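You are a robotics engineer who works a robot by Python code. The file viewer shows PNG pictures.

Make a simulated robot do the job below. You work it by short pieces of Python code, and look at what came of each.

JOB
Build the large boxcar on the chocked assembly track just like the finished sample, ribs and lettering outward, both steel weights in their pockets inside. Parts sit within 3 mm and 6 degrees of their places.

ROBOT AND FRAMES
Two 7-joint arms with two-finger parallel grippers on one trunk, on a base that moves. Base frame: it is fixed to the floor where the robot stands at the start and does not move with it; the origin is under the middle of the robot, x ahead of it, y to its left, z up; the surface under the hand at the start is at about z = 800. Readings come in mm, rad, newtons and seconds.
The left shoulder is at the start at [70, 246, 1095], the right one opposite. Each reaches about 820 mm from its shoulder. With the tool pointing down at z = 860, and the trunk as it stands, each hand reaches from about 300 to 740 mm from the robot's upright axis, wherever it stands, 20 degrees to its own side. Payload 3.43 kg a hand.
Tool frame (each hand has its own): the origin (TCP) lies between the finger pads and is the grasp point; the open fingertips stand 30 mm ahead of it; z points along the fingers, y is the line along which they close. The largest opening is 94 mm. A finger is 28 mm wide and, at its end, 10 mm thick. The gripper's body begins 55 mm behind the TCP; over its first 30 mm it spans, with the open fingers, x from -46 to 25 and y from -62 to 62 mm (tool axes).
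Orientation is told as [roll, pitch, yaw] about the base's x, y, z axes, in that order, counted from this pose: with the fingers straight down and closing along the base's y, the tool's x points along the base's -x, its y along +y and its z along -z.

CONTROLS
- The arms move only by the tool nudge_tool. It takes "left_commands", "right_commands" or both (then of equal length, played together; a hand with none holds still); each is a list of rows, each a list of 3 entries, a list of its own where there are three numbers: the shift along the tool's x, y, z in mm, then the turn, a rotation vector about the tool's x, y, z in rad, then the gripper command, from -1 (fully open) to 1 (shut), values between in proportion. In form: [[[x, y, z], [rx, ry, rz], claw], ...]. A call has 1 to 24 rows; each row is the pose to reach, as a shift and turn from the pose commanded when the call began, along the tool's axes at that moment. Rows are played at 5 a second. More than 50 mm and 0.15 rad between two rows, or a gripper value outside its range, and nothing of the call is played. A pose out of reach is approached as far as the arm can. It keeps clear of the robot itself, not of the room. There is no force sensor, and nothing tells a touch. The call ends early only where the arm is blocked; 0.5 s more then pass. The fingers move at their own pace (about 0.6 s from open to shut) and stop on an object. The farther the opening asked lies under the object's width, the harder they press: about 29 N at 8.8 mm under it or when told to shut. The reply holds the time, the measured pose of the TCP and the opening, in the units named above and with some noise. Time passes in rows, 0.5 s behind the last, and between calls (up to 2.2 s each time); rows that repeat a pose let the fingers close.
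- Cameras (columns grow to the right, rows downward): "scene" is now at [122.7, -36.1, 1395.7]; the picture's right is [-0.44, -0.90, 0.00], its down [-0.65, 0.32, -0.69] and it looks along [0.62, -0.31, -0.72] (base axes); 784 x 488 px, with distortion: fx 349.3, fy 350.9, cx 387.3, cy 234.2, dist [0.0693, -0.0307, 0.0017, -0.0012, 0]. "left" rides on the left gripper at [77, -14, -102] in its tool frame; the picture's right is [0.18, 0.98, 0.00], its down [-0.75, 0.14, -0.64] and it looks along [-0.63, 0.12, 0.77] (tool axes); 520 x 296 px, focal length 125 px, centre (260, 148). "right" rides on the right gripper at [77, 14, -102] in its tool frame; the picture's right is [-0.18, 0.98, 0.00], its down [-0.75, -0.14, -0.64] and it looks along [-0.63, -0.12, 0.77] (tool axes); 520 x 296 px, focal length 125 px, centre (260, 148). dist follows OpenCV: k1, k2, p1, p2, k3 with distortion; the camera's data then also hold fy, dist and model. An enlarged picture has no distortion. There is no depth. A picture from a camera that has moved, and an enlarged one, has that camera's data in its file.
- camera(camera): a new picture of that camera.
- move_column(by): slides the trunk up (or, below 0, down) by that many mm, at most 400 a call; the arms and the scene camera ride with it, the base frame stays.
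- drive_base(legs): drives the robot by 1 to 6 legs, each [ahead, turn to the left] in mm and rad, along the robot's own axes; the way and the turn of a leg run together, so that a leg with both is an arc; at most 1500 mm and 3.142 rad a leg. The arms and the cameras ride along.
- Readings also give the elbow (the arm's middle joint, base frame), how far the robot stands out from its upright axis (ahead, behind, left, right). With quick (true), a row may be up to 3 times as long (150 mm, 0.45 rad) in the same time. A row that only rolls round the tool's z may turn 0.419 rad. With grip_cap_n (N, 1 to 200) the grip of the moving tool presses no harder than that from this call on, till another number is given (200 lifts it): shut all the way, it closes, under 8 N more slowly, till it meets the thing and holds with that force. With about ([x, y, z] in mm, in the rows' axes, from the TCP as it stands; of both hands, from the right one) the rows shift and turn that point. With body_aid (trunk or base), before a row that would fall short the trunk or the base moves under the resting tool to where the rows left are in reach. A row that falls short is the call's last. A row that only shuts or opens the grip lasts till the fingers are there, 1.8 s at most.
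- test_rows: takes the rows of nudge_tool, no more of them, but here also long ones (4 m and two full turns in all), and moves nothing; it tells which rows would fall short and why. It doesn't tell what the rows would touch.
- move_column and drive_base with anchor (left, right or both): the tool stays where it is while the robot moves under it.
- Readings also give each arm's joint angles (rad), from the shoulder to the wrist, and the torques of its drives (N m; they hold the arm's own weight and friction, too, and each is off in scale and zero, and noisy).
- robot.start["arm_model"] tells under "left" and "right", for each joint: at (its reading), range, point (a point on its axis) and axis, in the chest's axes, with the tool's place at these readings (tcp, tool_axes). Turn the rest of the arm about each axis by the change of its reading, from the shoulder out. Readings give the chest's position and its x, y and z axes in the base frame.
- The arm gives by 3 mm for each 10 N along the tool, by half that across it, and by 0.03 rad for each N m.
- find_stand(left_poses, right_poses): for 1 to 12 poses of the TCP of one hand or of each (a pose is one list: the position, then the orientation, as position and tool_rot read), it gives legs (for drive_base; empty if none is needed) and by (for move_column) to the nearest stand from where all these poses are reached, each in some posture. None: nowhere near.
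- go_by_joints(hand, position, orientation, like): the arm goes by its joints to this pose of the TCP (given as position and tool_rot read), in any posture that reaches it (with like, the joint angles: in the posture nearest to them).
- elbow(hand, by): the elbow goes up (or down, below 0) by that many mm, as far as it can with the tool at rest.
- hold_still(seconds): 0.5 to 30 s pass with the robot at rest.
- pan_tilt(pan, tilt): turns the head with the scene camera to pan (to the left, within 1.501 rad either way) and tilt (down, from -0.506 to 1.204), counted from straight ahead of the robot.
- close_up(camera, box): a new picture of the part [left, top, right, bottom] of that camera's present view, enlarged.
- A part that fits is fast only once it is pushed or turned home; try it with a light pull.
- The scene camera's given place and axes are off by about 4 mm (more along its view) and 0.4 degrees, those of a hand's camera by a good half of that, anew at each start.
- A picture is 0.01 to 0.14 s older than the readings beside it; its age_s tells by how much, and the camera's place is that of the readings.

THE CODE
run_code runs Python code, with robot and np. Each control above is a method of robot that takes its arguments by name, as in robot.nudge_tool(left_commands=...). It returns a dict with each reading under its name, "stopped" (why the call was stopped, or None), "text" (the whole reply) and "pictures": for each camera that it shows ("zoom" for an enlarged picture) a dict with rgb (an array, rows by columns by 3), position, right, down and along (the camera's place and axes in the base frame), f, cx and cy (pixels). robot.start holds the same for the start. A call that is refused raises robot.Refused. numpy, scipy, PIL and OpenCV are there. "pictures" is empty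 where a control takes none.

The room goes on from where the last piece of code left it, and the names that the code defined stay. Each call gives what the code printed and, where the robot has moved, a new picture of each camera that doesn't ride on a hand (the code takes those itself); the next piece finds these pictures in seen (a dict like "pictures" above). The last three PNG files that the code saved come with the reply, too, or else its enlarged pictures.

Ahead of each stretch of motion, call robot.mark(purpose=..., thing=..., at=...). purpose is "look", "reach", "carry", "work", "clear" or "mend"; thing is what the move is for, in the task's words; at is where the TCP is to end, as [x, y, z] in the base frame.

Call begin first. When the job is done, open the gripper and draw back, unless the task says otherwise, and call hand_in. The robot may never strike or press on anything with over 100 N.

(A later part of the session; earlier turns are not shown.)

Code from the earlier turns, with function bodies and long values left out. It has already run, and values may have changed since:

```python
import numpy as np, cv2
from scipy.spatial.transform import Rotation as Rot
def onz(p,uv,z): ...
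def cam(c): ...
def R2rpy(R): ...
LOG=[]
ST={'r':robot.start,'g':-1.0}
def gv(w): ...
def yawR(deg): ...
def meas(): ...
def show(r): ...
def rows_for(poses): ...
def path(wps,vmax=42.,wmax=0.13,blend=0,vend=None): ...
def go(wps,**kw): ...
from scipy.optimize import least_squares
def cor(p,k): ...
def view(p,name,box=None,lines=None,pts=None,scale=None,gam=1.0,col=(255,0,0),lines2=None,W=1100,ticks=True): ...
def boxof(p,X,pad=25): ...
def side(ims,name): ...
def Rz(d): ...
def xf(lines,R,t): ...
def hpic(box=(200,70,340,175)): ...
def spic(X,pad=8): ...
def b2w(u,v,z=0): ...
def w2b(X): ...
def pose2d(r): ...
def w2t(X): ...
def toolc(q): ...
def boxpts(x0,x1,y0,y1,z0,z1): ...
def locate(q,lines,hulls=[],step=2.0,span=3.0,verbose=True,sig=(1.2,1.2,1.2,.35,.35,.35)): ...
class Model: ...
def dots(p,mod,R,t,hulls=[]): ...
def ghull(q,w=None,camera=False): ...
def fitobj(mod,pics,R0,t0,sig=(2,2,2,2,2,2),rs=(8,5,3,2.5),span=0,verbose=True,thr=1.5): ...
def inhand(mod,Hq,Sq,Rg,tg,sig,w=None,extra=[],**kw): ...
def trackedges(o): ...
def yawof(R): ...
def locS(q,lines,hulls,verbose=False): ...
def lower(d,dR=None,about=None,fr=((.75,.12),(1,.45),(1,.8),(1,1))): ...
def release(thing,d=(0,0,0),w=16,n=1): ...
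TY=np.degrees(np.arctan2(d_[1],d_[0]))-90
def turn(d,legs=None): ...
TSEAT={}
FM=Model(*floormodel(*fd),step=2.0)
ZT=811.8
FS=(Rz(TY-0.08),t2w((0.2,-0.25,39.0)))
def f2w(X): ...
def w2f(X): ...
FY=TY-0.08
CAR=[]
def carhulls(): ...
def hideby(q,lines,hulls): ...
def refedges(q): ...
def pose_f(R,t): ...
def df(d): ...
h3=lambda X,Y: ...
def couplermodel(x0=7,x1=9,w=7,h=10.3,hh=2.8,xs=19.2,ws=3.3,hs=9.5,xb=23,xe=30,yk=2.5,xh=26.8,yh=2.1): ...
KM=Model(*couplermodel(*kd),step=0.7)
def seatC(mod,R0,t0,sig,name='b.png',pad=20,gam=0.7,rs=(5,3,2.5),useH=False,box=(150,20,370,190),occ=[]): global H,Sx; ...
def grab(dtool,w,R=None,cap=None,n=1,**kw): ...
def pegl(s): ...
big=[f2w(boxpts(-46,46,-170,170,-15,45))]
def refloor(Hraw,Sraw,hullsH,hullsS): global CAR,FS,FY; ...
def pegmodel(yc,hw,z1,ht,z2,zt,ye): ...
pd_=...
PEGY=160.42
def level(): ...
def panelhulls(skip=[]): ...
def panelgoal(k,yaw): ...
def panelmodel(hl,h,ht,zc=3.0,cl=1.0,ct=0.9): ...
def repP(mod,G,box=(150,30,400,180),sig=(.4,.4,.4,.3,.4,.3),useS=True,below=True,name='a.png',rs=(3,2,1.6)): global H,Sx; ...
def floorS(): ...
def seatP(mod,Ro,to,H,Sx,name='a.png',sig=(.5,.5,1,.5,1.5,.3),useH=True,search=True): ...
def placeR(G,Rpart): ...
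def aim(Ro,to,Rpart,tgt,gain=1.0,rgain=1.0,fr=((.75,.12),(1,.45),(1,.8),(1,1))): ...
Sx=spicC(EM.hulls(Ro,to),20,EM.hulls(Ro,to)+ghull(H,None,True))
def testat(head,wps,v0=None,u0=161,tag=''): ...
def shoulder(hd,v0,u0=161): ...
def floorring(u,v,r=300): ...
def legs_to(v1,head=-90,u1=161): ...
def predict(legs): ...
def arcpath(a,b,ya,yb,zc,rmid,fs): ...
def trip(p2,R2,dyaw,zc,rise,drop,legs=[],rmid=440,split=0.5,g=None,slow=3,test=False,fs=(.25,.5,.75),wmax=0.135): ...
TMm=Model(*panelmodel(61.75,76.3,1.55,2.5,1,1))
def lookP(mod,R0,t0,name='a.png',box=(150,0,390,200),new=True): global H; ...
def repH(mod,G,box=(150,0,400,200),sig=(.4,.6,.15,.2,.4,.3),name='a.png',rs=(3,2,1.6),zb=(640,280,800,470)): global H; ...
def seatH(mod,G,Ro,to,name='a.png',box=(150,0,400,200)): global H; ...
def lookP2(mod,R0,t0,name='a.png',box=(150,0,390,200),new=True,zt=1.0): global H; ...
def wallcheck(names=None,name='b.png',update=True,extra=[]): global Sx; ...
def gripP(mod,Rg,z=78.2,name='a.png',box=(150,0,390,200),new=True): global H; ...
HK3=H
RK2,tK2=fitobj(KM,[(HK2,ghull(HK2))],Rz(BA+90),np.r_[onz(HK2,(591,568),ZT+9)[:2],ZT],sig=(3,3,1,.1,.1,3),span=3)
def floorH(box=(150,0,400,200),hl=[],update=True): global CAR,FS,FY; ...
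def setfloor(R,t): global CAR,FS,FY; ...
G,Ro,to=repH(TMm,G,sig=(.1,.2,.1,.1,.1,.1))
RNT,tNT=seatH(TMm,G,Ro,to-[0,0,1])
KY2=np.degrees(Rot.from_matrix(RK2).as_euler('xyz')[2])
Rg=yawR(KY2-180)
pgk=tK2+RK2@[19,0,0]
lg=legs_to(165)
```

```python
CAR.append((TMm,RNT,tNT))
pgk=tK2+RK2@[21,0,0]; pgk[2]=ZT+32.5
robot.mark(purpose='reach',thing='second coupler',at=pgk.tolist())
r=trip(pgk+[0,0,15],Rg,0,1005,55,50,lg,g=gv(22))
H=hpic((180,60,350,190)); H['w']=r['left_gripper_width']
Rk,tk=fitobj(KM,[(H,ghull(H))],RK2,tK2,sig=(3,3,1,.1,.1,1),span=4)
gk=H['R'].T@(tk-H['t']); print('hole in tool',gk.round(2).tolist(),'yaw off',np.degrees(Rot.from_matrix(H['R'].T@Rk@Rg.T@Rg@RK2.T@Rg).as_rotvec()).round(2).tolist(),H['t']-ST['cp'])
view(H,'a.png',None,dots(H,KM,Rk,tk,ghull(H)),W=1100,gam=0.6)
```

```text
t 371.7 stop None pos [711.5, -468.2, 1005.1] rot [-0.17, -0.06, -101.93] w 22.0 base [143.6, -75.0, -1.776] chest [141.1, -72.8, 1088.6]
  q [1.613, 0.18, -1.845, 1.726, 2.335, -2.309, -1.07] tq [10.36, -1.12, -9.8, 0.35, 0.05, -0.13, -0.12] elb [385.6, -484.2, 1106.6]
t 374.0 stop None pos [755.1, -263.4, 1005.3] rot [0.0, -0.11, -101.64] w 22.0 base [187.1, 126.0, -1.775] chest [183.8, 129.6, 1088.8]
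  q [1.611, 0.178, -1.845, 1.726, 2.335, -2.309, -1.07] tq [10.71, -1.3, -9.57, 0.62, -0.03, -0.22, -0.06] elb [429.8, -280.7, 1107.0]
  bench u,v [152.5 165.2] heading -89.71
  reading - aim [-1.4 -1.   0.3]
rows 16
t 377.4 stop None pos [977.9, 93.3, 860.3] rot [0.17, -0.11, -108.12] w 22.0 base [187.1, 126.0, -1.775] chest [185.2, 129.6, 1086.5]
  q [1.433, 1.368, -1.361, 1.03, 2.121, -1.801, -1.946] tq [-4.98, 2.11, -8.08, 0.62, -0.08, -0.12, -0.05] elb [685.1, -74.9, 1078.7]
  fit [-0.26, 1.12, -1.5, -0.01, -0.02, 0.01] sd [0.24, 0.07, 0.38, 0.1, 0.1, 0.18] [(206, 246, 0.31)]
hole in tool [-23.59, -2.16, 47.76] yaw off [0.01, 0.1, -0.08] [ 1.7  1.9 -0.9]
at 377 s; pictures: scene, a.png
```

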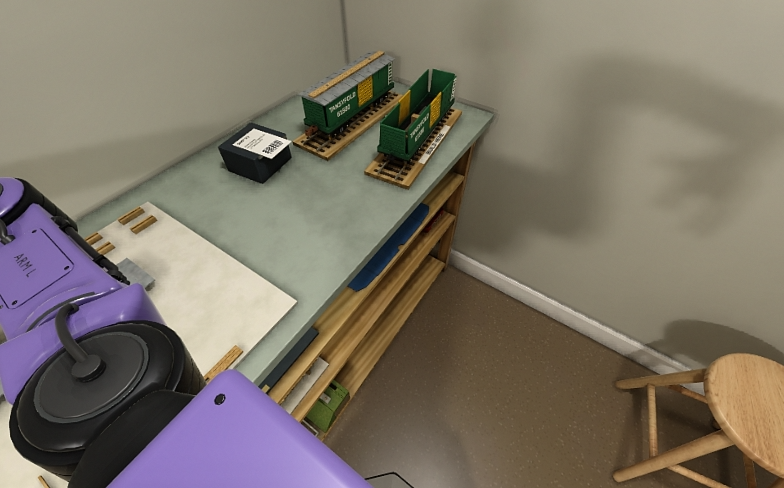

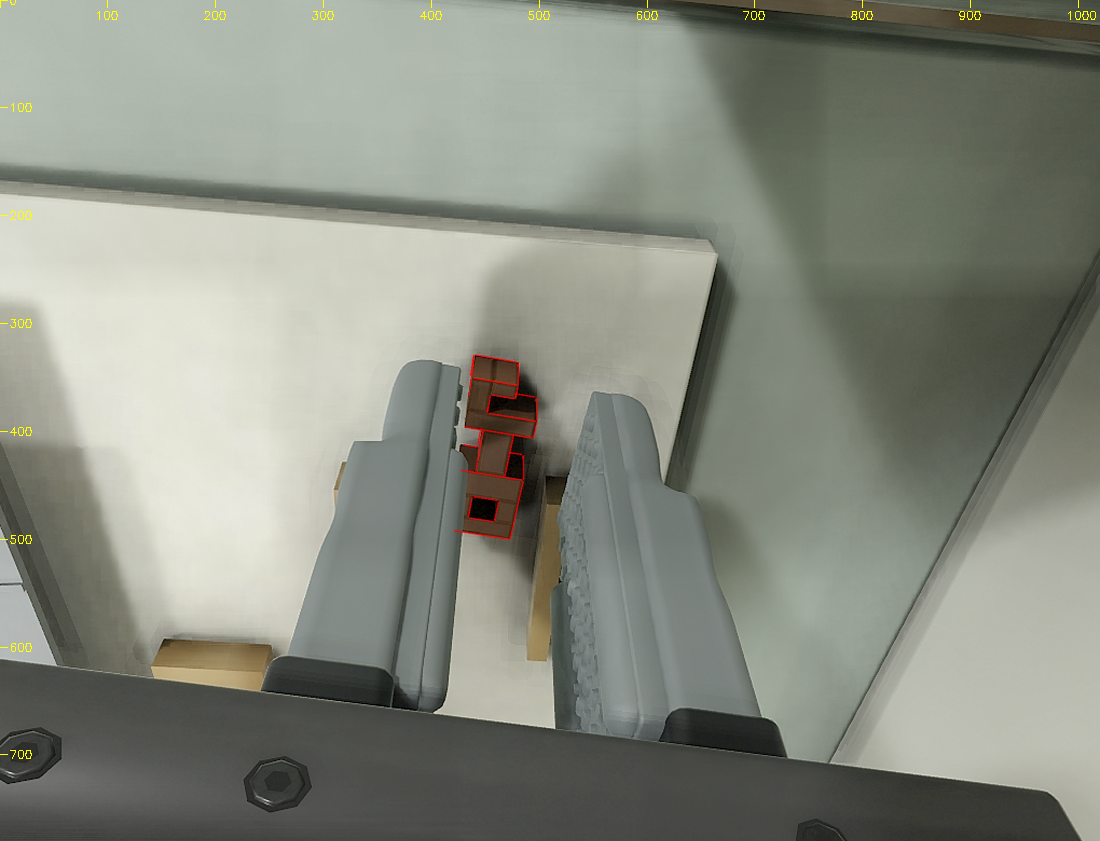

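```python
r=lower(ST['cR']@np.array([-1.8,-1.9,15.0]),fr=((.8,.2),(1,.55),(1,.88),(1,1)))
H=hpic((180,60,350,190)); H['w']=r['left_gripper_width']
Rk,tk=fitobj(KM,[(H,ghull(H))],Rk,tk,sig=(2,2,1,.1,.1,1),span=3)
gk=H['R'].T@(tk-H['t']); print('hole in tool',gk.round(2).tolist(),H['t']-ST['cp'])
view(H,'a.png',(300,300,700,650),dots(H,KM,Rk,tk,ghull(H)),W=1000,gam=0.6)
```

```text
t 378.5 stop None pos [974.4, 91.9, 847.0] rot [0.17, -0.11, -108.12] w 22.0 base [187.1, 126.0, -1.775] chest [185.2, 129.6, 1086.6]
  q [1.431, 1.358, -1.318, 1.047, 2.08, -1.752, -1.976] tq [-4.77, 2.02, -8.11, 0.44, -0.05, -0.12, -0.04] elb [686.6, -76.1, 1071.8]
  fit [-0.08, -0.85, 0.73, -0.01, 0.0, -0.11] sd [0.21, 0.07, 0.31, 0.1, 0.1, 0.15] [(253, 305, 0.31)]
hole in tool [-21.91, 0.21, 34.85] [2.2 1.8 2. ]
at 379 s; pictures: scene, a.png
```

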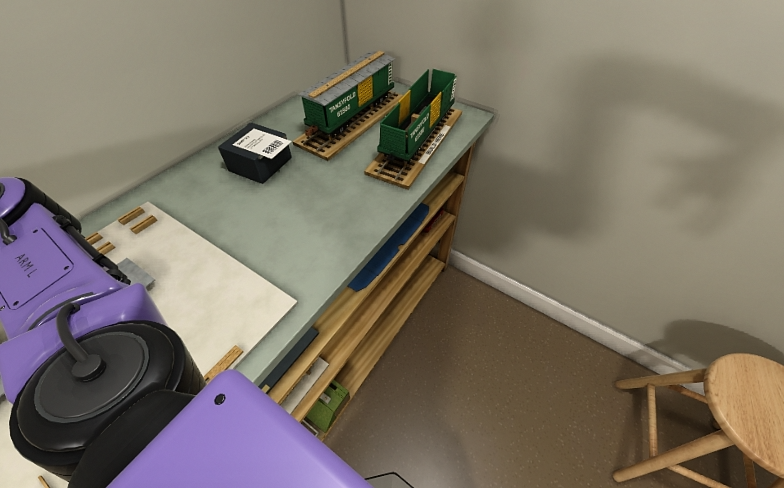

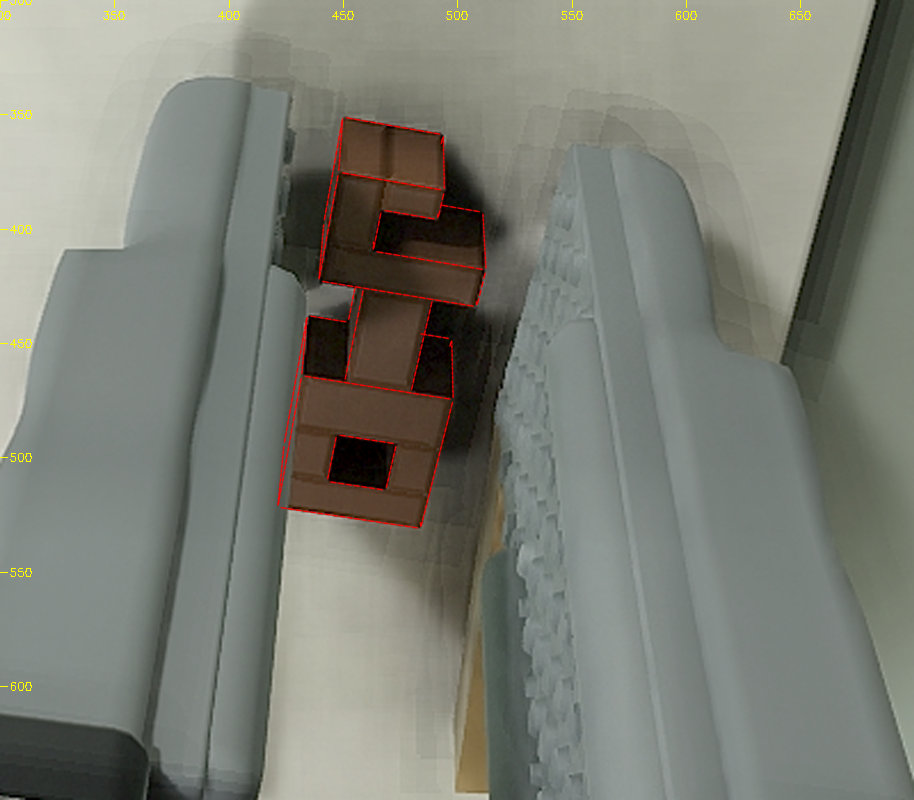

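```python
r=grab((0,0.1,2.4),19,n=1)
H=hpic((200,80,320,170)); H['w']=r['left_gripper_width']
GK=inhand(KM,H,None,H['R'].T@Rk,(-21.9,0,32.7),sig=(1,1,1.5,2,2,2),rs=(6,4,3,2)); G=GK
view(H,'a.png',None,dots(H,KM,H['R']@G[0],H['t']+H['R']@G[1],ghull(H)),W=1100,gam=0.6)
print(np.degrees(Rot.from_matrix(G[0]@np.diag([1,-1,-1])).as_rotvec()))
print(PEGY); print(pd_)
```

```text
t 379.2 stop None pos [974.7, 91.3, 846.2] rot [0.17, 0.0, -108.0] w 13.2 base [187.1, 126.0, -1.775] chest [185.1, 129.3, 1086.6]
  q [1.429, 1.361, -1.311, 1.038, 2.073, -1.745, -1.972] tq [-2.98, 1.36, -7.29, 0.26, 0.19, -0.24, -0.02] elb [686.0, -77.8, 1074.7]
  fit [0.38, 0.18, -0.94, -1.02, -0.55, -0.81] sd [0.47, 0.23, 0.59, 1.08, 0.53, 0.28] [(78, 112, 0.23)]
  in hand [-21.52, -0.18, 33.64] [-1.02, -0.55, -0.81]
[-1.   0.5  0.9]
160.42
[160.5   2.5  12.5   1.5  17.2   3.2 167.3]
at 379 s; pictures: scene, a.png
```

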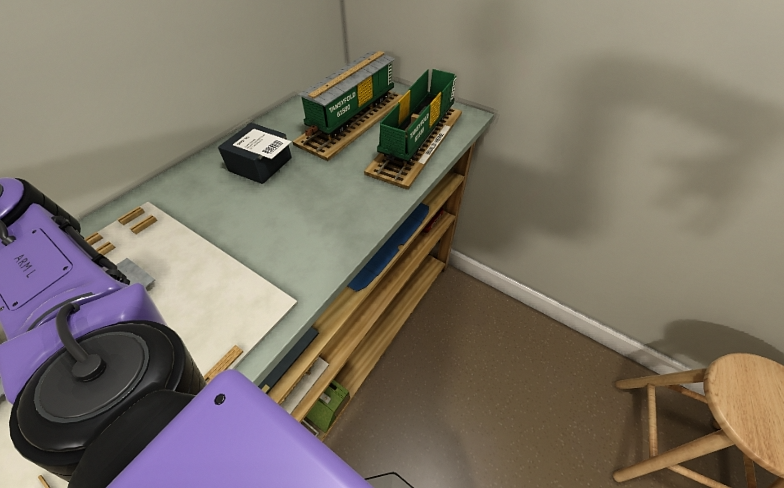

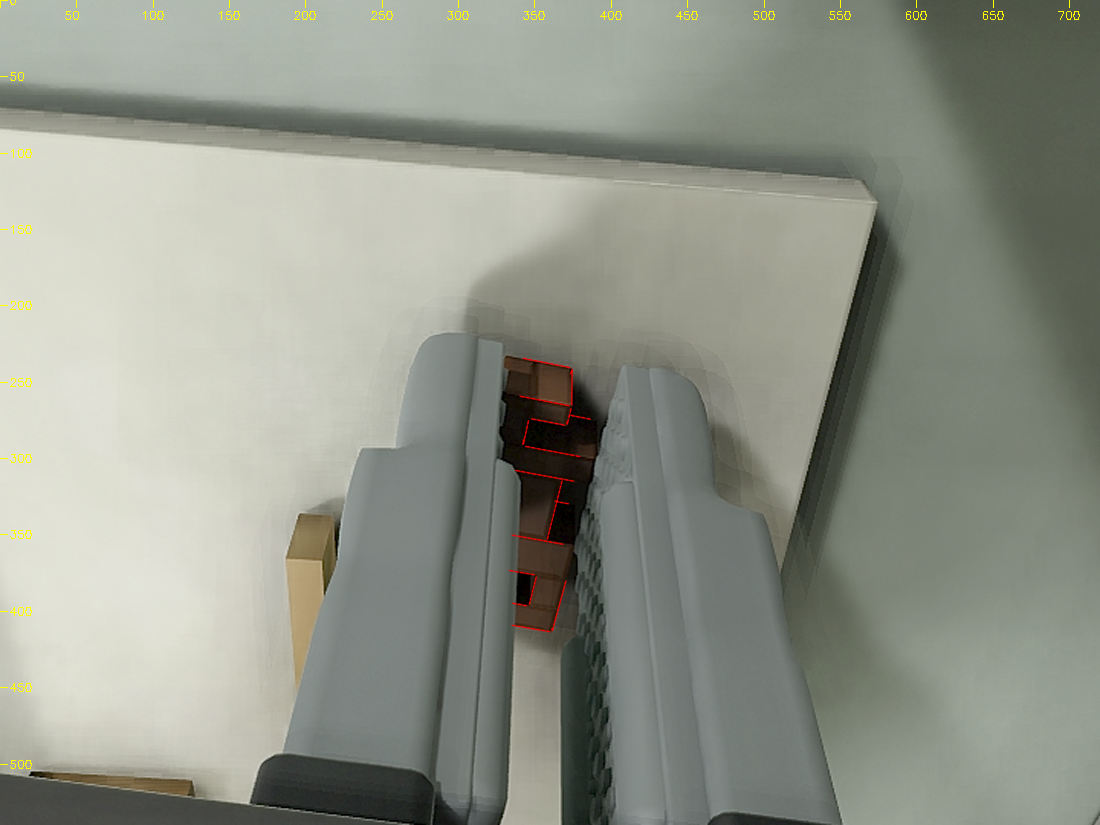

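```python
G=(Rot.from_rotvec(np.radians([-0.3,0.3,0.8])).as_matrix()@np.diag([1.,-1,-1]),np.array([-21.5,-0.1,33.6])); GK=G
RpK=FS[0]@Rz(90); Rg2=placeR(G,RpK); print(np.degrees(R2rpy(Rg2)))
pg2=f2w([0,160.45+2,23])-Rg2@G[1]; print(w2b(pg2))
lg=legs_to(-85)
ph=pg2+df([0,25,0]); ph[2]=975
c,h=pose2d(ST['r']); c=np.r_[c,0]; c2,h2=predict(lg)
a=Rz(-h)@(ST['cp']-c); b=Rz(-h2)@(ph-c2); y0=yawof(ST['cR'])
pts=arcpath(a,b,y0-h,yawof(Rg2)-h2,975,440,(.3,.65,1.0))
wps=[(ST['cp']+[0,0,50],None,None)]+[(Rz(h)@p+c,yawR(y+h),None) for p,y in pts]
print([w2b(w[0]).round().tolist() for w in wps],lg)
print(robot.test_rows(left_commands=rows_for(path(wps,blend=0.8)[:24]))['text'],len(path(wps,blend=0.8)))
```

```text
[ -0.2  -0.4 -94.5]
[ 574.7 -499.5  911.9]
[[933.0, 291.0, 892.0], [883.0, 59.0, 975.0], [745.0, -127.0, 975.0], [573.0, -222.0, 975.0]] [[np.float64(250.2277685063852), np.float64(-0.005140910219691612)]]
left hand would fall short: row 18, 19, 20 (row 18: the arm would meet the robot's body; short by 20.0 mm and 0.0 rad; another posture of the arm reaches the last pose; with body_aid the robot looks for a place from which the rows are in reach) 20
at 379 s; pictures: scene
```

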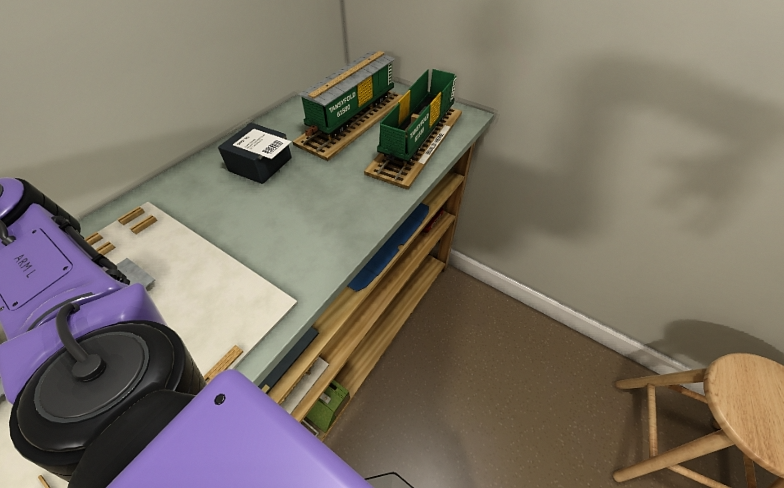

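```python
AML=robot.start['arm_model']['left']
def fkL(q):
    R=np.eye(3); t=np.zeros(3); pts=[]
    for i in range(7):
        p_=np.array(AML['point'][i]); ax=np.array(AML['axis'][i]); ax=ax/np.linalg.norm(ax)
        pts.append(R@p_+t); Ri=Rot.from_rotvec(ax*(q[i]-AML['at'][i])).as_matrix()
        t=t+R@(p_-Ri@p_); R=R@Ri
    return R@np.array(AML['tcp'])+t,R@np.array(AML['tool_axes']).T,np.array(pts)
def chest(r): return np.array(r['chest position']),np.array(r['chest axes']).T
r=ST['r']; cpos,cR_=chest(r); p_,R_,pts_=fkL(r['left_joint angles']); print(cR_@p_+cpos,r['left_position'],cR_@pts_[3]+cpos,r['left_elbow'])
def ikL(p,R,like,cp=None):
    cpos,cR_=cp or chest(ST['r']); rng=np.array(AML['range'])
    def res(q):
        a,B,_=fkL(q); return np.r_[(cR_@a+cpos-p),200*Rot.from_matrix(cR_@B@R.T).as_rotvec(),0.5*(q-like)]
    s=least_squares(res,np.clip(like,rng[:,0]+.01,rng[:,1]-.01),bounds=(rng[:,0],rng[:,1])); return s.x,np.abs(res(s.x)[:6]).max()
pj=wps[-1][0].copy(); pj[2]=1000; Rj=wps[-1][1]
q1,e=ikL(pj,Rj,np.array([2.7,-0.1,0.0,2.0,0.45,-0.9,-0.5])); print(q1.round(2).tolist(),e)
q0,e=ikL(ST['cp']+[-15,0,110],ST['cR'],np.array(r['left_joint angles'])); print(q0.round(2).tolist(),e)
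for f in np.linspace(0,1,9):
    a,B,P_=fkL(q0+(q1-q0)*f); print(w2b(cR_@a+cpos).round(),'tilt',round(np.degrees(np.arccos(-(cR_@B)[2,2])),1),'elbow',w2b(cR_@P_[3]+cpos).round())
```

```text
[976.2  91.3 846.2] [974.7, 91.3, 846.2] [ 688.9  -78.7 1074.8] [686.0, -77.8, 1074.7]
[2.91, -0.06, -0.56, 2.05, 0.51, -1.1, -0.23] 0.00040104609240643185
[1.56, 1.3, -1.73, 1.16, 2.39, -2.15, -1.82] 0.0011877699333808778
code180:21: RuntimeWarning: invalid value encountered in arccos
  a,B,P_=fkL(q0+(q1-q0)*f); print(w2b(cR_@a+cpos).round(),'tilt',round(np.degrees(np.arccos(-(cR_@B)[2,2])),1),'elbow',w2b(cR_@P_[3]+cpos).round())
[919. 288. 952.] tilt nan elbow [ 688.   50. 1091.]
[901. 204. 884.] tilt 10.0 elbow [ 676.    3. 1102.]
[868. 107. 841.] tilt 19.1 elbow [ 656.  -37. 1128.]
[821.   8. 827.] tilt 26.2 elbow [ 628.  -67. 1167.]
[765. -79. 839.] tilt 30.1 elbow [ 592.  -83. 1213.]
[ 705. -145.  871.] tilt 29.7 elbow [ 550.  -82. 1261.]
[ 650. -189.  912.] tilt 24.3 elbow [ 503.  -65. 1306.]
[ 605. -212.  956.] tilt 14.1 elbow [ 452.  -34. 1341.]
[ 573. -222. 1000.] tilt nan elbow [ 399.    7. 1364.]
at 379 s; pictures: none, as the robot has not moved
```

```python
robot.mark(purpose='carry',thing='second coupler',at=(pg2+[0,0,-20]).tolist())
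pts=arcpath(a,b,y0-h,yawof(Rg2)-h2,975,440,(.3,.6))
go([(ST['cp']+[0,0,50],None,None)]+[(Rz(h)@p+c,yawR(y+h),None) for p,y in pts],blend=0.8)
r=robot.elbow(hand='left',by=300); ST['r']=r; LOG.append(r); show(r); print(r['text'][:200])
print(np.array(r['left_position'])-ST['cp'])
tw=[(Rz(h)@(b+[0,0,0])+c,Rz(h-h2)@Rg2,1.0),(Rz(h)@(Rz(-h2)@(pg2-[0,0,20]-c2))+c,Rz(h-h2)@Rg2,1.0)]
print(robot.test_rows(left_commands=rows_for(tw))['text'])
```

```text
t 383.0 stop None pos [586.9, -268.5, 964.4] rot [0.11, -0.06, -104.45] w 13.2 base [187.1, 126.0, -1.775] chest [186.0, 130.0, 1089.4]
  q [1.395, -0.41, -1.911, 2.21, 2.456, -2.405, -0.908] tq [11.16, -0.9, -8.61, 0.81, -0.06, -0.14, -0.11] elb [269.0, -239.7, 1051.5]
t 383.4 stop None pos [586.9, -268.9, 964.2] rot [0.23, 0.06, -104.45] w 13.2 base [187.1, 126.0, -1.775] chest [186.0, 129.7, 1089.4]
  q [1.393, -0.41, -1.911, 2.21, 2.456, -2.403, -0.908] tq [11.32, -0.62, -8.44, 1.16, 0.0, -0.21, -0.1] elb [269.0, -239.7, 1051.5]
t: 383.4
left_position: [586.9, -268.9, 964.2]
left_tool_rot: [0.004, 0.001, -1.823]
left_gripper_width: 13.2
left_joint angles: [1.393, -0.41, -1.911, 2.21, 2.456, -2.403, -0.908]
left_joint torques:
[ 73.2  68.6 -10.8]
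left hand would fall short: row 2 (row 2: the arm would meet the robot's body; short by 44.0 mm and 0.0 rad; another posture of the arm reaches the last pose; with body_aid the robot looks for a place from which the rows are in reach)
at 383 s; pictures: scene
```

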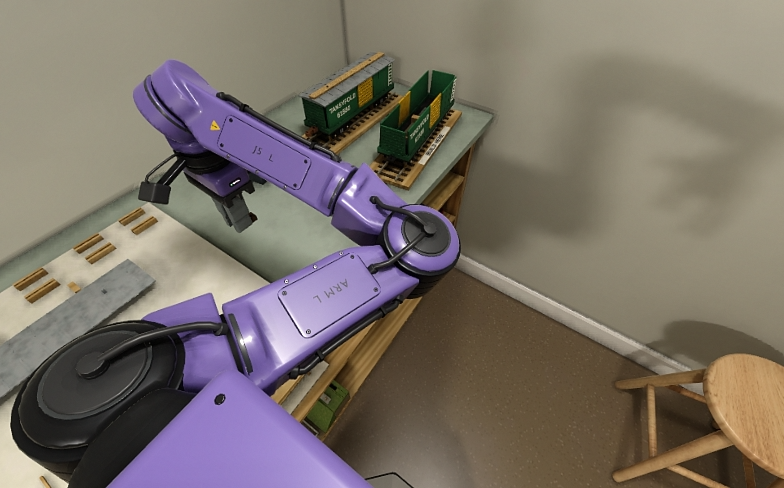

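```python
print(LOG[-2]['text']); print(LOG[-1]['text'][-400:])
print([w2b(Rz(h)@p+c).round().tolist() for p,y in pts])
ST['cp'],ST['cR']=meas(); print(w2b(ST['cp']))
```

```text
t: 383.0
left_position: [586.9, -268.5, 964.4]
left_tool_rot: [0.002, -0.001, -1.823]
left_gripper_width: 13.2
left_joint angles: [1.395, -0.41, -1.911, 2.21, 2.456, -2.405, -0.908]
left_joint torques: [11.16, -0.9, -8.61, 0.81, -0.06, -0.14, -0.11]
left_elbow: [269.0, -239.7, 1051.5]
left hand out of reach, approached as far as the arm can: row 16 (row 16: the arm would meet the robot's body; short by 37.0 mm and 0.0 rad)
right_position: [-241.3, -186.0, 1051.2]
right_tool_rot: [-0.001, 0.001, -2.475]
right_gripper_width: 94.3
right_joint angles: [2.964, -0.335, -0.524, 2.053, 0.796, -1.337, 0.393]
right_joint torques: [6.51, 0.29, -2.4, -8.79, 0.1, -0.04, 0.0]
right_elbow: [-5.3, 22.8, 1360.2]
left joints allow a turn about the tool's z of: [2.269, -3.84]
trunk travel left (down, up): [-669.0, 171.0]
robot x, y, heading: [187.1, 126.0, -1.775]
stands out: [448.0, 272.0, 534.0, 411.0]
chest position: [186.0, 130.0, 1089.4]
chest axes: [[-0.2046, -0.9788, 0.0003], [0.9788, -0.2046, 0.0], [0.0001, 0.0003, 1.0]]
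head pan, tilt: [0.6, 0.869]
 -1.337, 0.393]
right_joint torques: [6.35, 0.06, -2.44, -8.92, 0.1, -0.04, 0.01]
right_elbow: [-5.3, 22.8, 1360.2]
trunk travel left (down, up): [-669.0, 171.0]
robot x, y, heading: [187.1, 126.0, -1.775]
stands out: [448.0, 272.0, 534.0, 411.0]
chest position: [186.0, 129.7, 1089.4]
chest axes: [[-0.2047, -0.9788, 0.0], [0.9788, -0.2047, -0.0001], [0.0001, 0.0, 1.0]]
head pan, tilt: [0.6, 0.869]
[[573.0, -222.0, 975.0], [573.0, -222.0, 975.0]]
[ 630.2 -139.9  964.2]
at 383 s; pictures: none, as the robot has not moved
```

```python
def selfmotion(p,R,q,cp=None,step=15,n=25):
    cpos,cR_=cp or chest(ST['r']); q=np.array(q,float); out=[]
    def res0(qq,ref): 
        A,B,_=fkL(qq); return np.r_[(cR_@A+cpos-p),200*Rot.from_matrix(cR_@B@R.T).as_rotvec(),0.3*(qq-ref)]
    q=least_squares(lambda x:res0(x,q),q).x; z0=(cR_@fkL(q)[2][3]+cpos)[2]
    for k in range(n):
        zt=z0+k*step
        s=least_squares(lambda x:np.r_[res0(x,q),0.5*((cR_@fkL(x)[2][3]+cpos)[2]-zt)],q); q=s.x
        if np.abs(s.fun[-1])>2: break
        out.append((zt,q.copy()))
    return out
qn=ST['r']['left_joint angles']
for uv in ((630,-140),(700,-140),(760,-140),(800,-140)):
    o=selfmotion(b2w(*uv,975),ST['cR'],qn); print(uv,'z',round(o[0][0]),round(o[-1][0]),'min q2',round(min(x[1][1] for x in o),2),'top',o[-1][1].round(2).tolist())
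for v0 in (20,60,100):
    testat(-90,[(ph,Rg2),(pg2-[0,0,20],Rg2)],v0,u0=153)
```

```text
(630, -140) z 1057 1372 min q2 -0.48 top [2.99, 0.02, -0.78, 2.2, 0.37, -0.95, -0.66]
(700, -140) z 1061 1361 min q2 -0.23 top [2.97, 0.21, -0.87, 2.0, 0.27, -1.0, -0.67]
(760, -140) z 1067 1337 min q2 -0.02 top [2.75, 0.24, -1.01, 1.8, 0.55, -1.1, -0.91]
(800, -140) z 1073 1328 min q2 0.11 top [2.86, 0.43, -0.97, 1.65, 0.31, -1.15, -0.76]
 -90 20 left hand would fall short: row 1, 2 (row 1: the arm would meet the robot's body; short by 157.0 mm and 0.157 rad; another posture of the arm reaches the last pose; with body_aid the robot looks for a place from which the rows are in reach)
 -90 60 left hand would fall short: row 1, 2 (row 1: the arm would meet the robot's body; short by 184.0 mm and 0.14 rad; another posture of the arm reaches the last pose; with body_aid the robot looks for a place from which the rows are in reach)
 -90 100 left hand would fall short: row 1, 2 (row 1: the arm would meet the robot's body; short by 203.0 mm and 0.14 rad; another posture of the arm reaches the last pose; with body_aid the robot looks for a place from which the rows are in reach)
at 383 s; pictures: scene
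```

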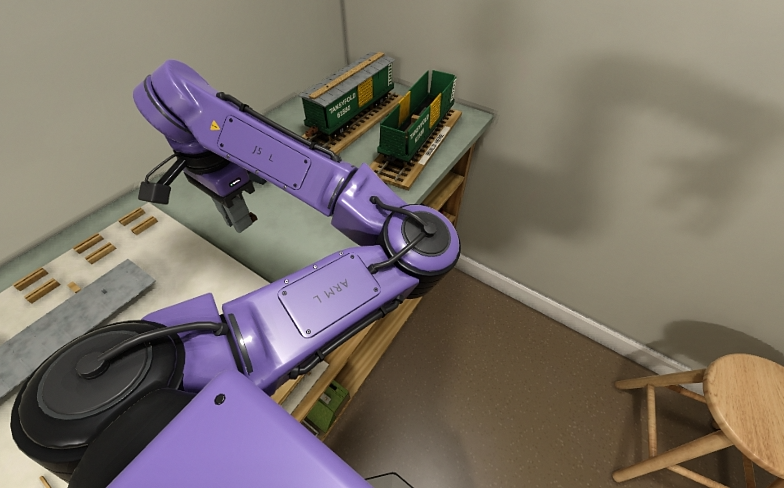

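```python
pm=b2w(700,-148,975)
robot.mark(purpose='mend',thing='second coupler',at=pm.tolist())
go([(pm,None,None)])
r=robot.elbow(hand='left',by=290); ST['r']=r; LOG.append(r); show(r)
print(np.array(r['left_position'])-ST['cp'])
for v0 in (-85,-120): testat(-90,[(ph,Rg2),(pg2-[0,0,20],Rg2)],v0,u0=153)
```

```text
t 384.6 stop None pos [652.1, -292.6, 974.1] rot [0.06, 0.06, -104.45] w 13.2 base [187.1, 126.0, -1.775] chest [186.6, 130.4, 1091.7]
  q [1.475, -0.18, -1.85, 1.981, 2.421, -2.34, -0.967] tq [11.74, -0.83, -9.43, 1.42, 0.07, -0.14, -0.11] elb [331.0, -269.4, 1070.6]
t 387.0 stop None pos [651.7, -293.8, 973.8] rot [0.17, -0.06, -104.45] w 13.2 base [187.1, 126.0, -1.775] chest [184.7, 128.6, 1089.8]
  q [2.766, 0.079, -0.946, 1.977, 0.611, -1.054, -0.894] tq [7.57, -8.34, -3.54, -5.2, 0.08, -0.31, -0.12] elb [432.4, -117.8, 1350.9]
[-1.7 -2.4 -1.2]
 -90 -85 every row is in reach
 -90 -120 every row is in reach
at 387 s; pictures: scene
```

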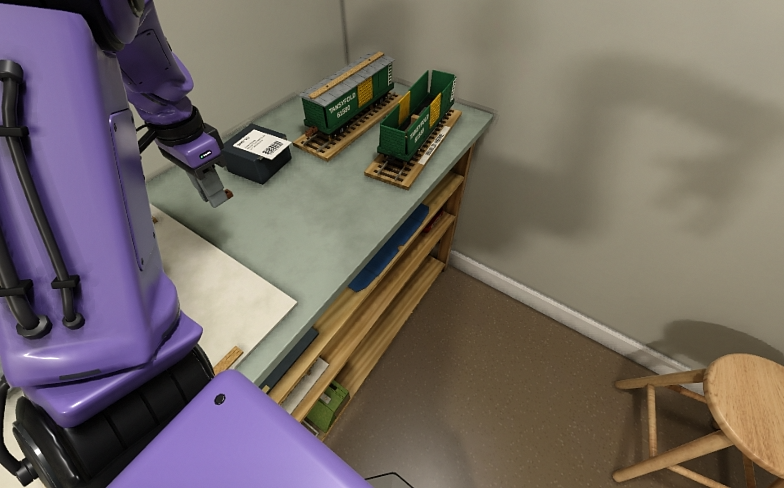

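```python
robot.mark(purpose='carry',thing='second coupler',at=(pg2+[0,0,-20]).tolist())
r=turn(0,legs_to(-105))
Hq=cor(cam('left'),'L'); Hq['t'],Hq['R']=toolc(Hq)
refloor(None,spic(big,10),[],ghull(Hq,None,True))
wallcheck(update=False)
```

```text
t 389.3 stop None pos [590.3, -562.7, 973.1] rot [0.11, 0.11, -104.97] w 13.2 base [130.1, -133.6, -1.788] chest [127.8, -135.9, 1089.0]
  q [2.765, 0.079, -0.948, 1.977, 0.614, -1.056, -0.895] tq [7.63, -8.1, -3.25, -5.4, 0.0, -0.33, -0.04] elb [371.2, -384.0, 1349.4]
  bench u,v [ 153.4 -106.1] heading -90.32
  reading - aim [-1.7 -1.8 -1.9]
  fit [-0.14, -0.15, 0.0, -0.01, -0.0, -0.07] sd [0.07, 0.11, 0.05, 0.03, 0.03, 0.05] [(191, 245, 0.36)]
floor on track [0.21, 0.4, 39.15] -0.4
3 foot [0.45, 147.15, 4.45] top [0.23, 151.75, 80.32] lean in -3.47
4 foot [0.06, -147.13, 3.98] top [0.35, -152.04, 79.82] lean in -3.7
5 foot [38.2, -83.12, 3.42] top [42.46, -83.23, 79.3] lean in -3.22
6 foot [38.5, 13.25, 3.6] top [38.5, 13.2, 79.6] lean in -0.0
7 foot [39.25, 96.63, 3.21] top [34.81, 96.59, 79.08] lean in 3.34
8 foot [-38.39, -97.52, 3.66] top [-38.53, -97.29, 79.66] lean in -0.1
9 foot [-38.75, -13.26, 3.75] top [-35.39, -13.25, 79.67] lean in 2.53
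10 foot [-39.27, 83.34, 4.14] top [-34.49, 83.25, 79.99] lean in 3.61
at 389 s; pictures: scene, b.png
```

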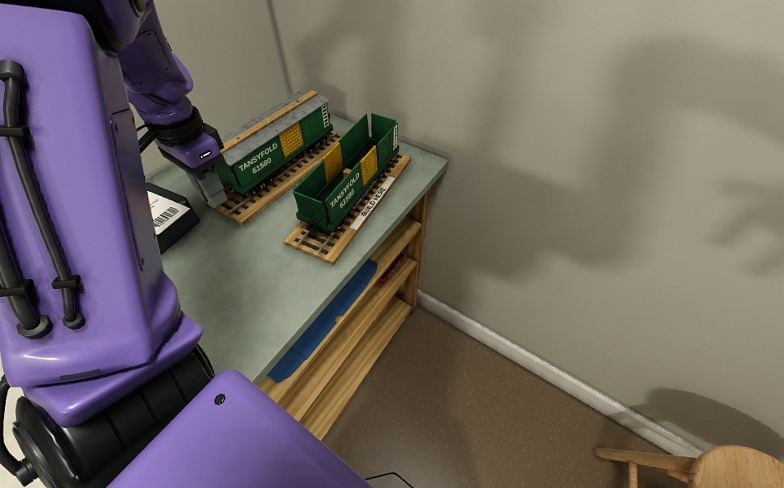

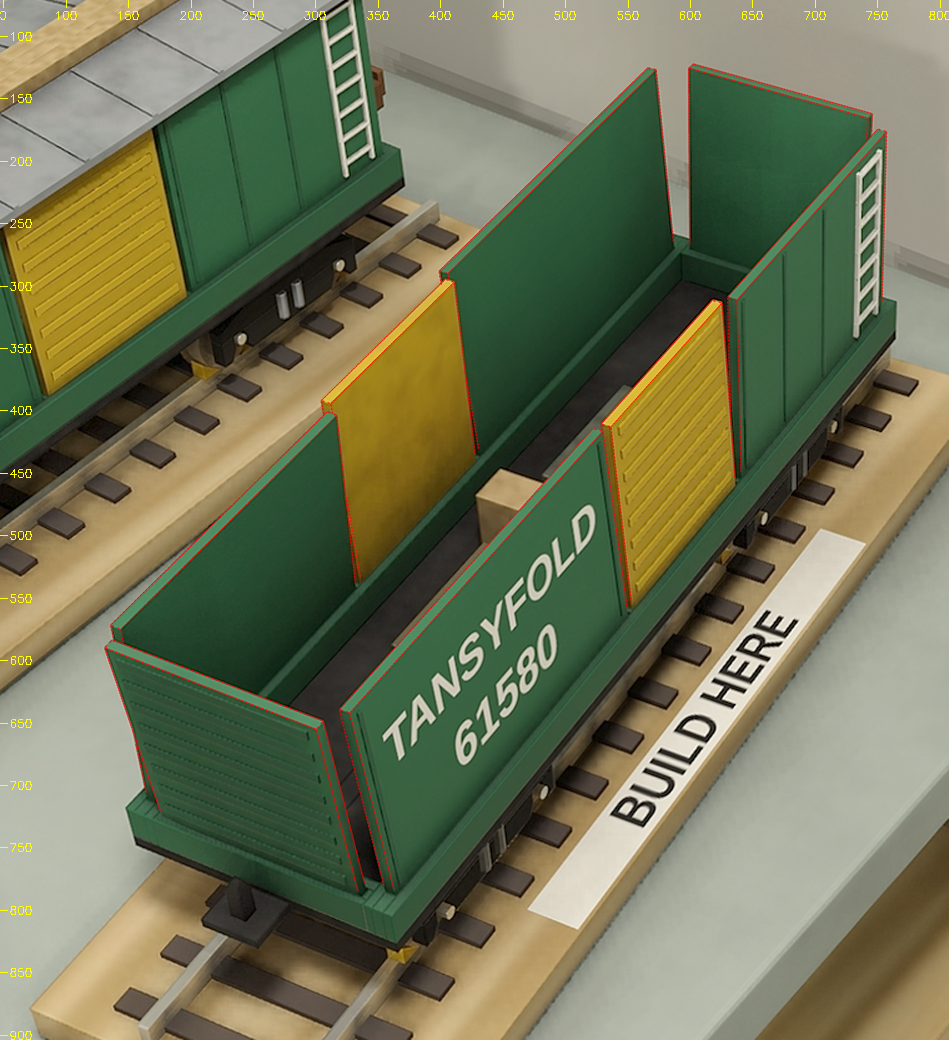

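```python
RpK=FS[0]@Rz(90); Rg2=placeR(GK,RpK); pg2=f2w([0,160.45+1.0,23.5])-Rg2@GK[1]
r=go([(pg2+df([5,24,58]),Rg2,None),(pg2+df([0,9,12]),Rg2,None),(pg2+df([0,1,1.5]),Rg2,None),(pg2,Rg2,None)],blend=0.5,vmax=32)
PMn=Model(*pegmodel(160.45,2.5,12.5,1.5,17.2,3.2,167.3))
def repK(G,sig=(.6,.4,.8,.7,.7,.5),name='a.png'):
    global H,Sx
    H=hpic((150,20,400,190)); H['w']=ST['r']['left_gripper_width']
    Ro,to=H['R']@G[0],H['t']+H['R']@G[1]
    hl=KM.hulls(Ro,to)
    H=locate(H,refedges(H),hl+carhulls())
    Ro,to=H['R']@G[0],H['t']+H['R']@G[1]; hl=KM.hulls(Ro,to)
    q=spic([f2w(boxpts(-46,46,90,215,-39,60))],6); Sx=locS(q,refedges(q),hl+ghull(H,None,True)+carhulls())
    pics=[(H,ghull(H)),(Sx,ghull(H,None,True))]
    Ro,to=fitobj(KM,pics,Ro,to,sig=sig,rs=(4,3,2)); G=(H['R'].T@Ro,H['R'].T@(to-H['t'])); hl=KM.hulls(Ro,to)
    Rq,tq=fitobj(PMn,[(p,h+hl) for p,h in pics],*FS,sig=(.5,.5,.3,.01,.01,.01),rs=(3,2,1.6))
    print('PART',*pose_f(Ro,to),'in hand',G[1].round(2).tolist(),'peg',w2f(tq+Rq@[0,160.45,3.2]).round(2).tolist())
    bx=[f2w(boxpts(-14,14,150,193,0,32))]
    side([view(p,None,boxof(p,bx,15),dots(p,KM,Ro,to,h),W=800,gam=0.5,lines2=dots(p,PMn,Rq,tq,h+hl)) for p,h in pics],name)
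    return G,Ro,to,tq+Rq@[0,160.45,3.2]
G,Ro,to,pk=repK(GK)
```

```text
t 391.2 stop None pos [457.1, -611.0, 912.3] rot [-0.34, -0.46, -94.77] w 13.2 base [130.1, -133.5, -1.788] chest [128.1, -133.3, 1089.5]
  q [2.625, -0.112, -0.625, 2.084, 0.808, -0.887, -0.592] tq [11.2, -4.22, -3.84, -3.78, 0.07, -0.17, -0.11] elb [305.5, -412.2, 1325.8]
  fit [0.18, 0.24, -0.29, -0.0, -0.06, 0.12] sd [0.3, 0.56, 0.2, 0.17, 0.08, 0.06] [(265, 283, 0.16)]
  fit [-0.06, 0.12, -0.01, -0.08, -0.02, -0.04] sd [0.33, 0.16, 0.49, 0.62, 0.43, 0.25] [(69, 119, 0.1)]
  fit [0.28, -0.01, 0.07, 0.0, 0.0, -0.0] sd [0.26, 0.26, 0.27, 0.01, 0.01, 0.01] [(20, 34, 0.22)]
PART [0.52, 161.53, 24.28] [0.03, -0.12, 89.95] in hand [-21.56, -0.22, 33.61] peg [0.28, 160.44, 3.27]
at 391 s; pictures: scene, a.png
```

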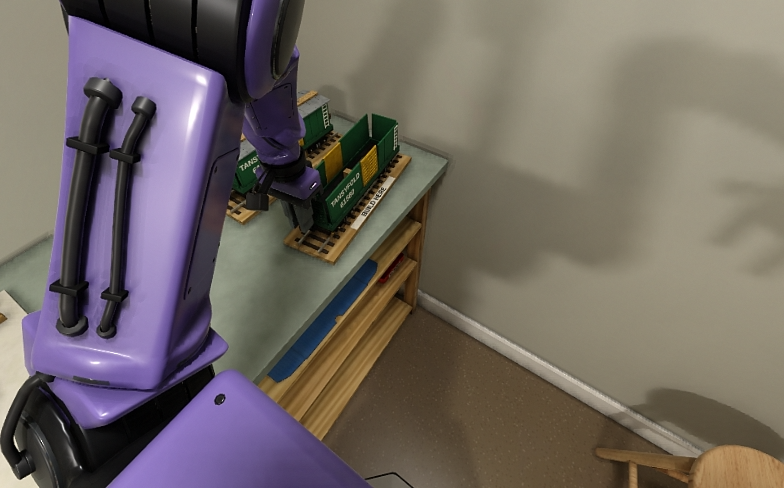

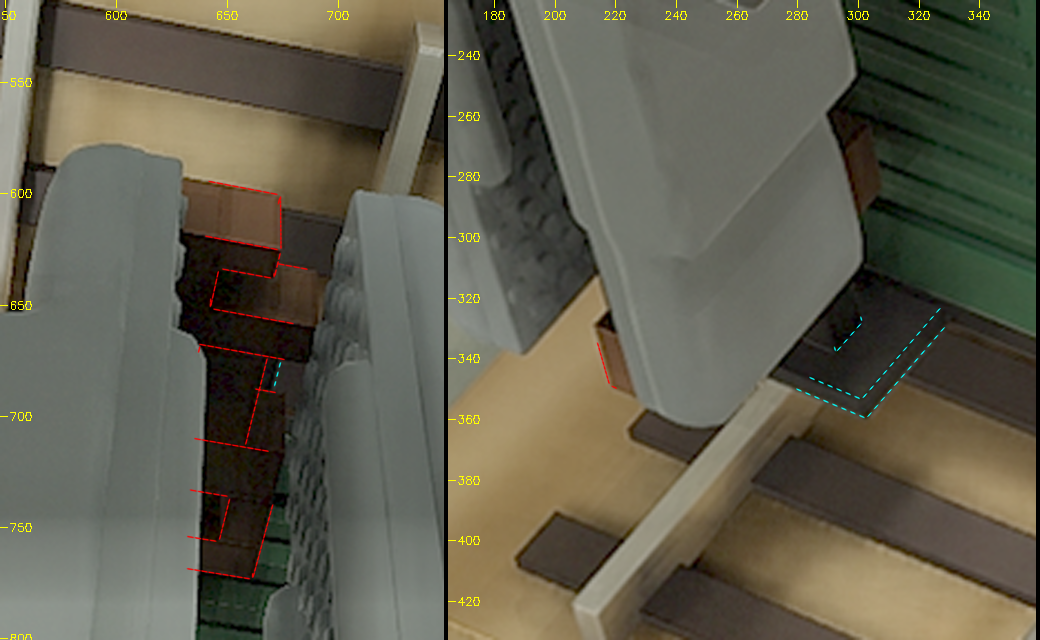

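```python
view(Sx,'a.png',(195,245,335,375),dots(Sx,KM,Ro,to,[]),W=1200,gam=0.5,lines2=dots(Sx,PMn,*FS,[]))
view(H,'b.png',None,None,W=1200,gam=0.5,lines2=dots(H,FM,*FS,ghull(H)+carhulls())+dots(H,PMn,*FS,ghull(H)))
```

```text
at 391 s; pictures: a.png, b.png
```

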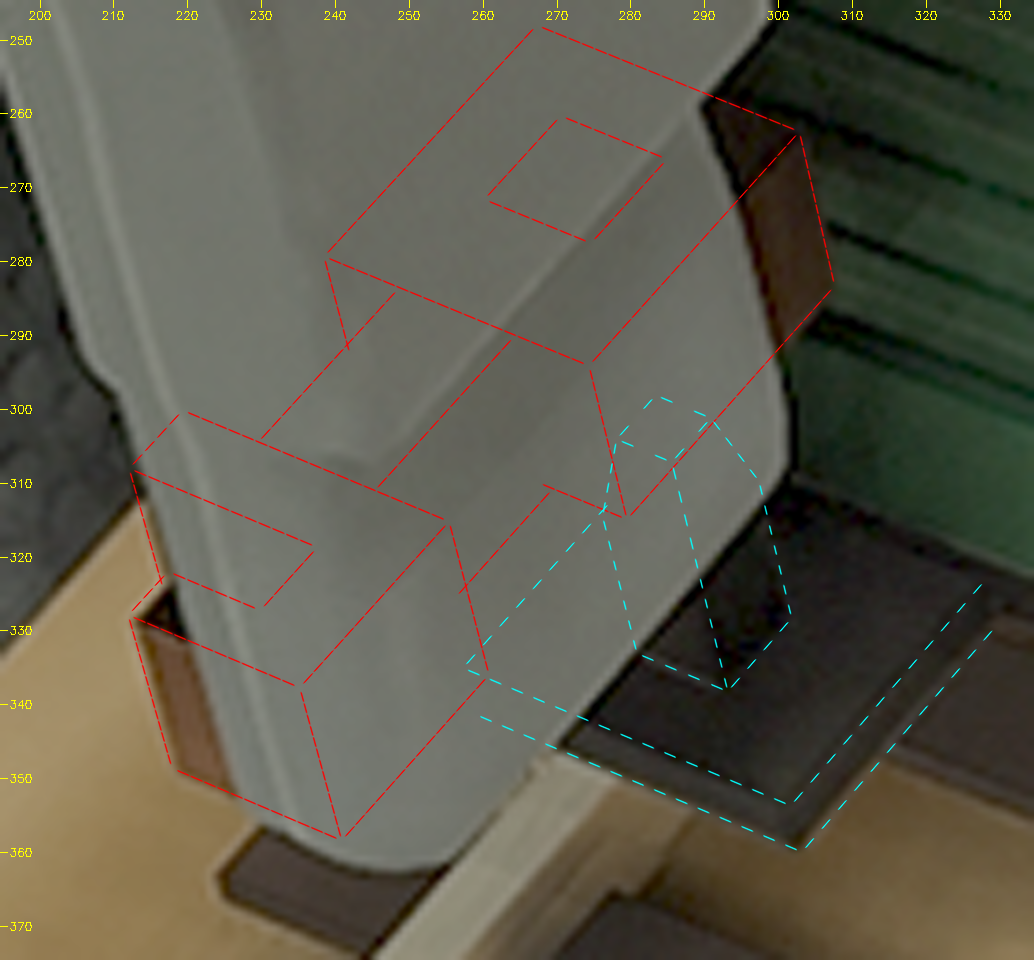

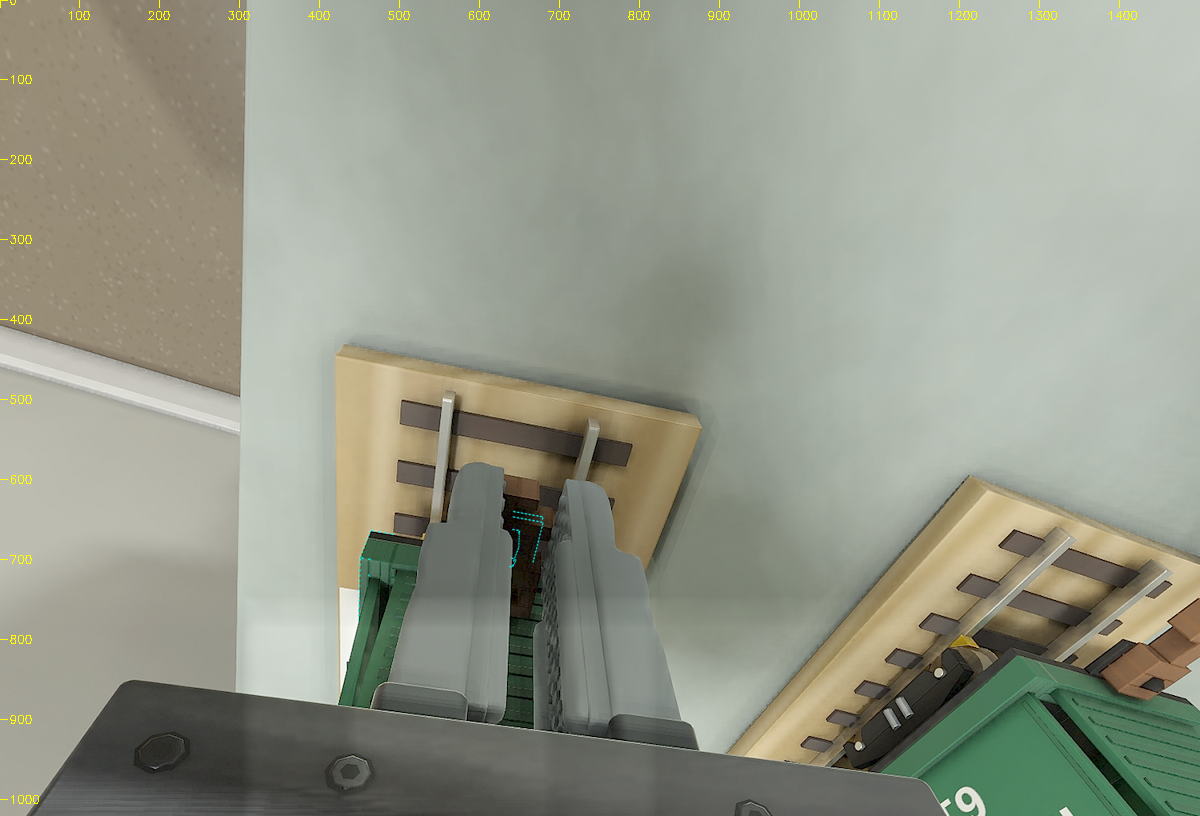

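```python
def backp(p,px,Hq,yt):
    o_=np.array(p['position']); d_=onz(p,px,0)-o_; n_=Hq['R'][:,1]; s=(yt-n_@(o_-Hq['t']))/(n_@d_); return Hq['R'].T@(o_+s*d_-Hq['t'])
FH=[np.array([backp(Sx,px,H,-12) for px in P_]) for P_ in ([(210,298),(227,352),(235,358),(247,361),(256,360),(301,309),(301,299),(288,259)],[(288,259),(300,246),(280,180),(175,200),(206,294)],[(150,250),(190,338),(213,312),(200,250)])]
def repK(G,sig=(.4,.3,.4,.5,.5,.3),name='a.png'):
    global H,Sx
    H=hpic((150,20,400,190)); H['w']=ST['r']['left_gripper_width']
    Ro,to=H['R']@G[0],H['t']+H['R']@G[1]
    H=locate(H,refedges(H),KM.hulls(Ro,to)+carhulls())
    Ro,to=H['R']@G[0],H['t']+H['R']@G[1]; hl=KM.hulls(Ro,to)
    q=spic([f2w(boxpts(-46,46,90,215,-39,60))],6); Sx=locS(q,refedges(q),hl+ghull(H,None,True)+carhulls())
    pics=[(H,ghull(H)),(Sx,xf(FH,H['R'],H['t']))]
    Ro,to=fitobj(KM,pics,Ro,to,sig=sig,rs=(3,2,1.6)); G=(H['R'].T@Ro,H['R'].T@(to-H['t'])); hl=KM.hulls(Ro,to)
    try: Rq,tq=fitobj(PMn,[(Sx,pics[1][1]+hl)],*FS,sig=(.5,.5,.15,.01,.01,.01),rs=(3,2,1.6))
    except Exception as e: Rq,tq=FS; print('no peg fit')
    pk=tq+Rq@[0,160.45,3.2]
    print('PART',*pose_f(Ro,to),'in hand',G[1].round(2).tolist(),'peg',w2f(pk).round(2).tolist())
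    bx=[f2w(boxpts(-14,14,150,193,0,32))]
    side([view(p,None,boxof(p,bx,15),dots(p,KM,Ro,to,h),W=850,gam=0.5,lines2=dots(p,PMn,Rq,tq,h+hl)) for p,h in pics],name)
    return G,Ro,to,pk
G,Ro,to,pk=repK(G)
tg=w2f(pk); tg[2]=18.7
r=aim(Ro,to,RpK,tg,0.8,0.0)
G,Ro,to,pk=repK(G)
```

```text
fit [0.19, 0.26, -0.3, -0.01, -0.05, 0.12] sd [0.3, 0.56, 0.2, 0.17, 0.08, 0.06] [(266, 283, 0.16)]
  fit [-0.17, 0.01, -0.25, -0.01, 0.07, -0.03] sd [0.16, 0.12, 0.24, 0.45, 0.33, 0.19] [(71, 122, 0.14), (39, 42, 0.25)]
  fit [0.3, 0.07, 0.01, 0.0, 0.0, -0.0] sd [0.21, 0.19, 0.15, 0.01, 0.01, 0.01] [(38, 54, 0.42)]
PART [0.52, 161.37, 24.02] [0.03, -0.04, 89.92] in hand [-21.72, -0.23, 33.86] peg [0.31, 160.52, 3.21]
t 392.5 stop None pos [457.2, -609.5, 907.7] rot [-0.34, -0.57, -94.77] w 13.2 base [130.1, -133.5, -1.788] chest [128.2, -133.3, 1089.5]
  q [2.613, -0.103, -0.618, 2.084, 0.808, -0.866, -0.602] tq [10.26, -3.59, -4.01, -4.33, 0.01, -0.25, -0.06] elb [307.8, -414.7, 1323.7]
  fit [0.46, 0.5, 0.32, 0.05, 0.02, 0.17] sd [0.28, 0.55, 0.19, 0.17, 0.08, 0.06] [(258, 275, 0.16)]
  fit [-0.12, -0.02, -0.18, 0.0, 0.04, -0.06] sd [0.15, 0.12, 0.23, 0.44, 0.32, 0.19] [(70, 123, 0.16), (38, 43, 0.23)]
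  fit [0.28, 0.03, 0.01, 0.0, 0.0, -0.0] sd [0.22, 0.22, 0.15, 0.01, 0.01, 0.01] [(28, 36, 0.41)]
PART [0.52, 160.98, 17.77] [0.03, 0.02, 89.86] in hand [-21.84, -0.22, 34.04] peg [0.28, 160.48, 3.21]
at 393 s; pictures: scene, a.png
```

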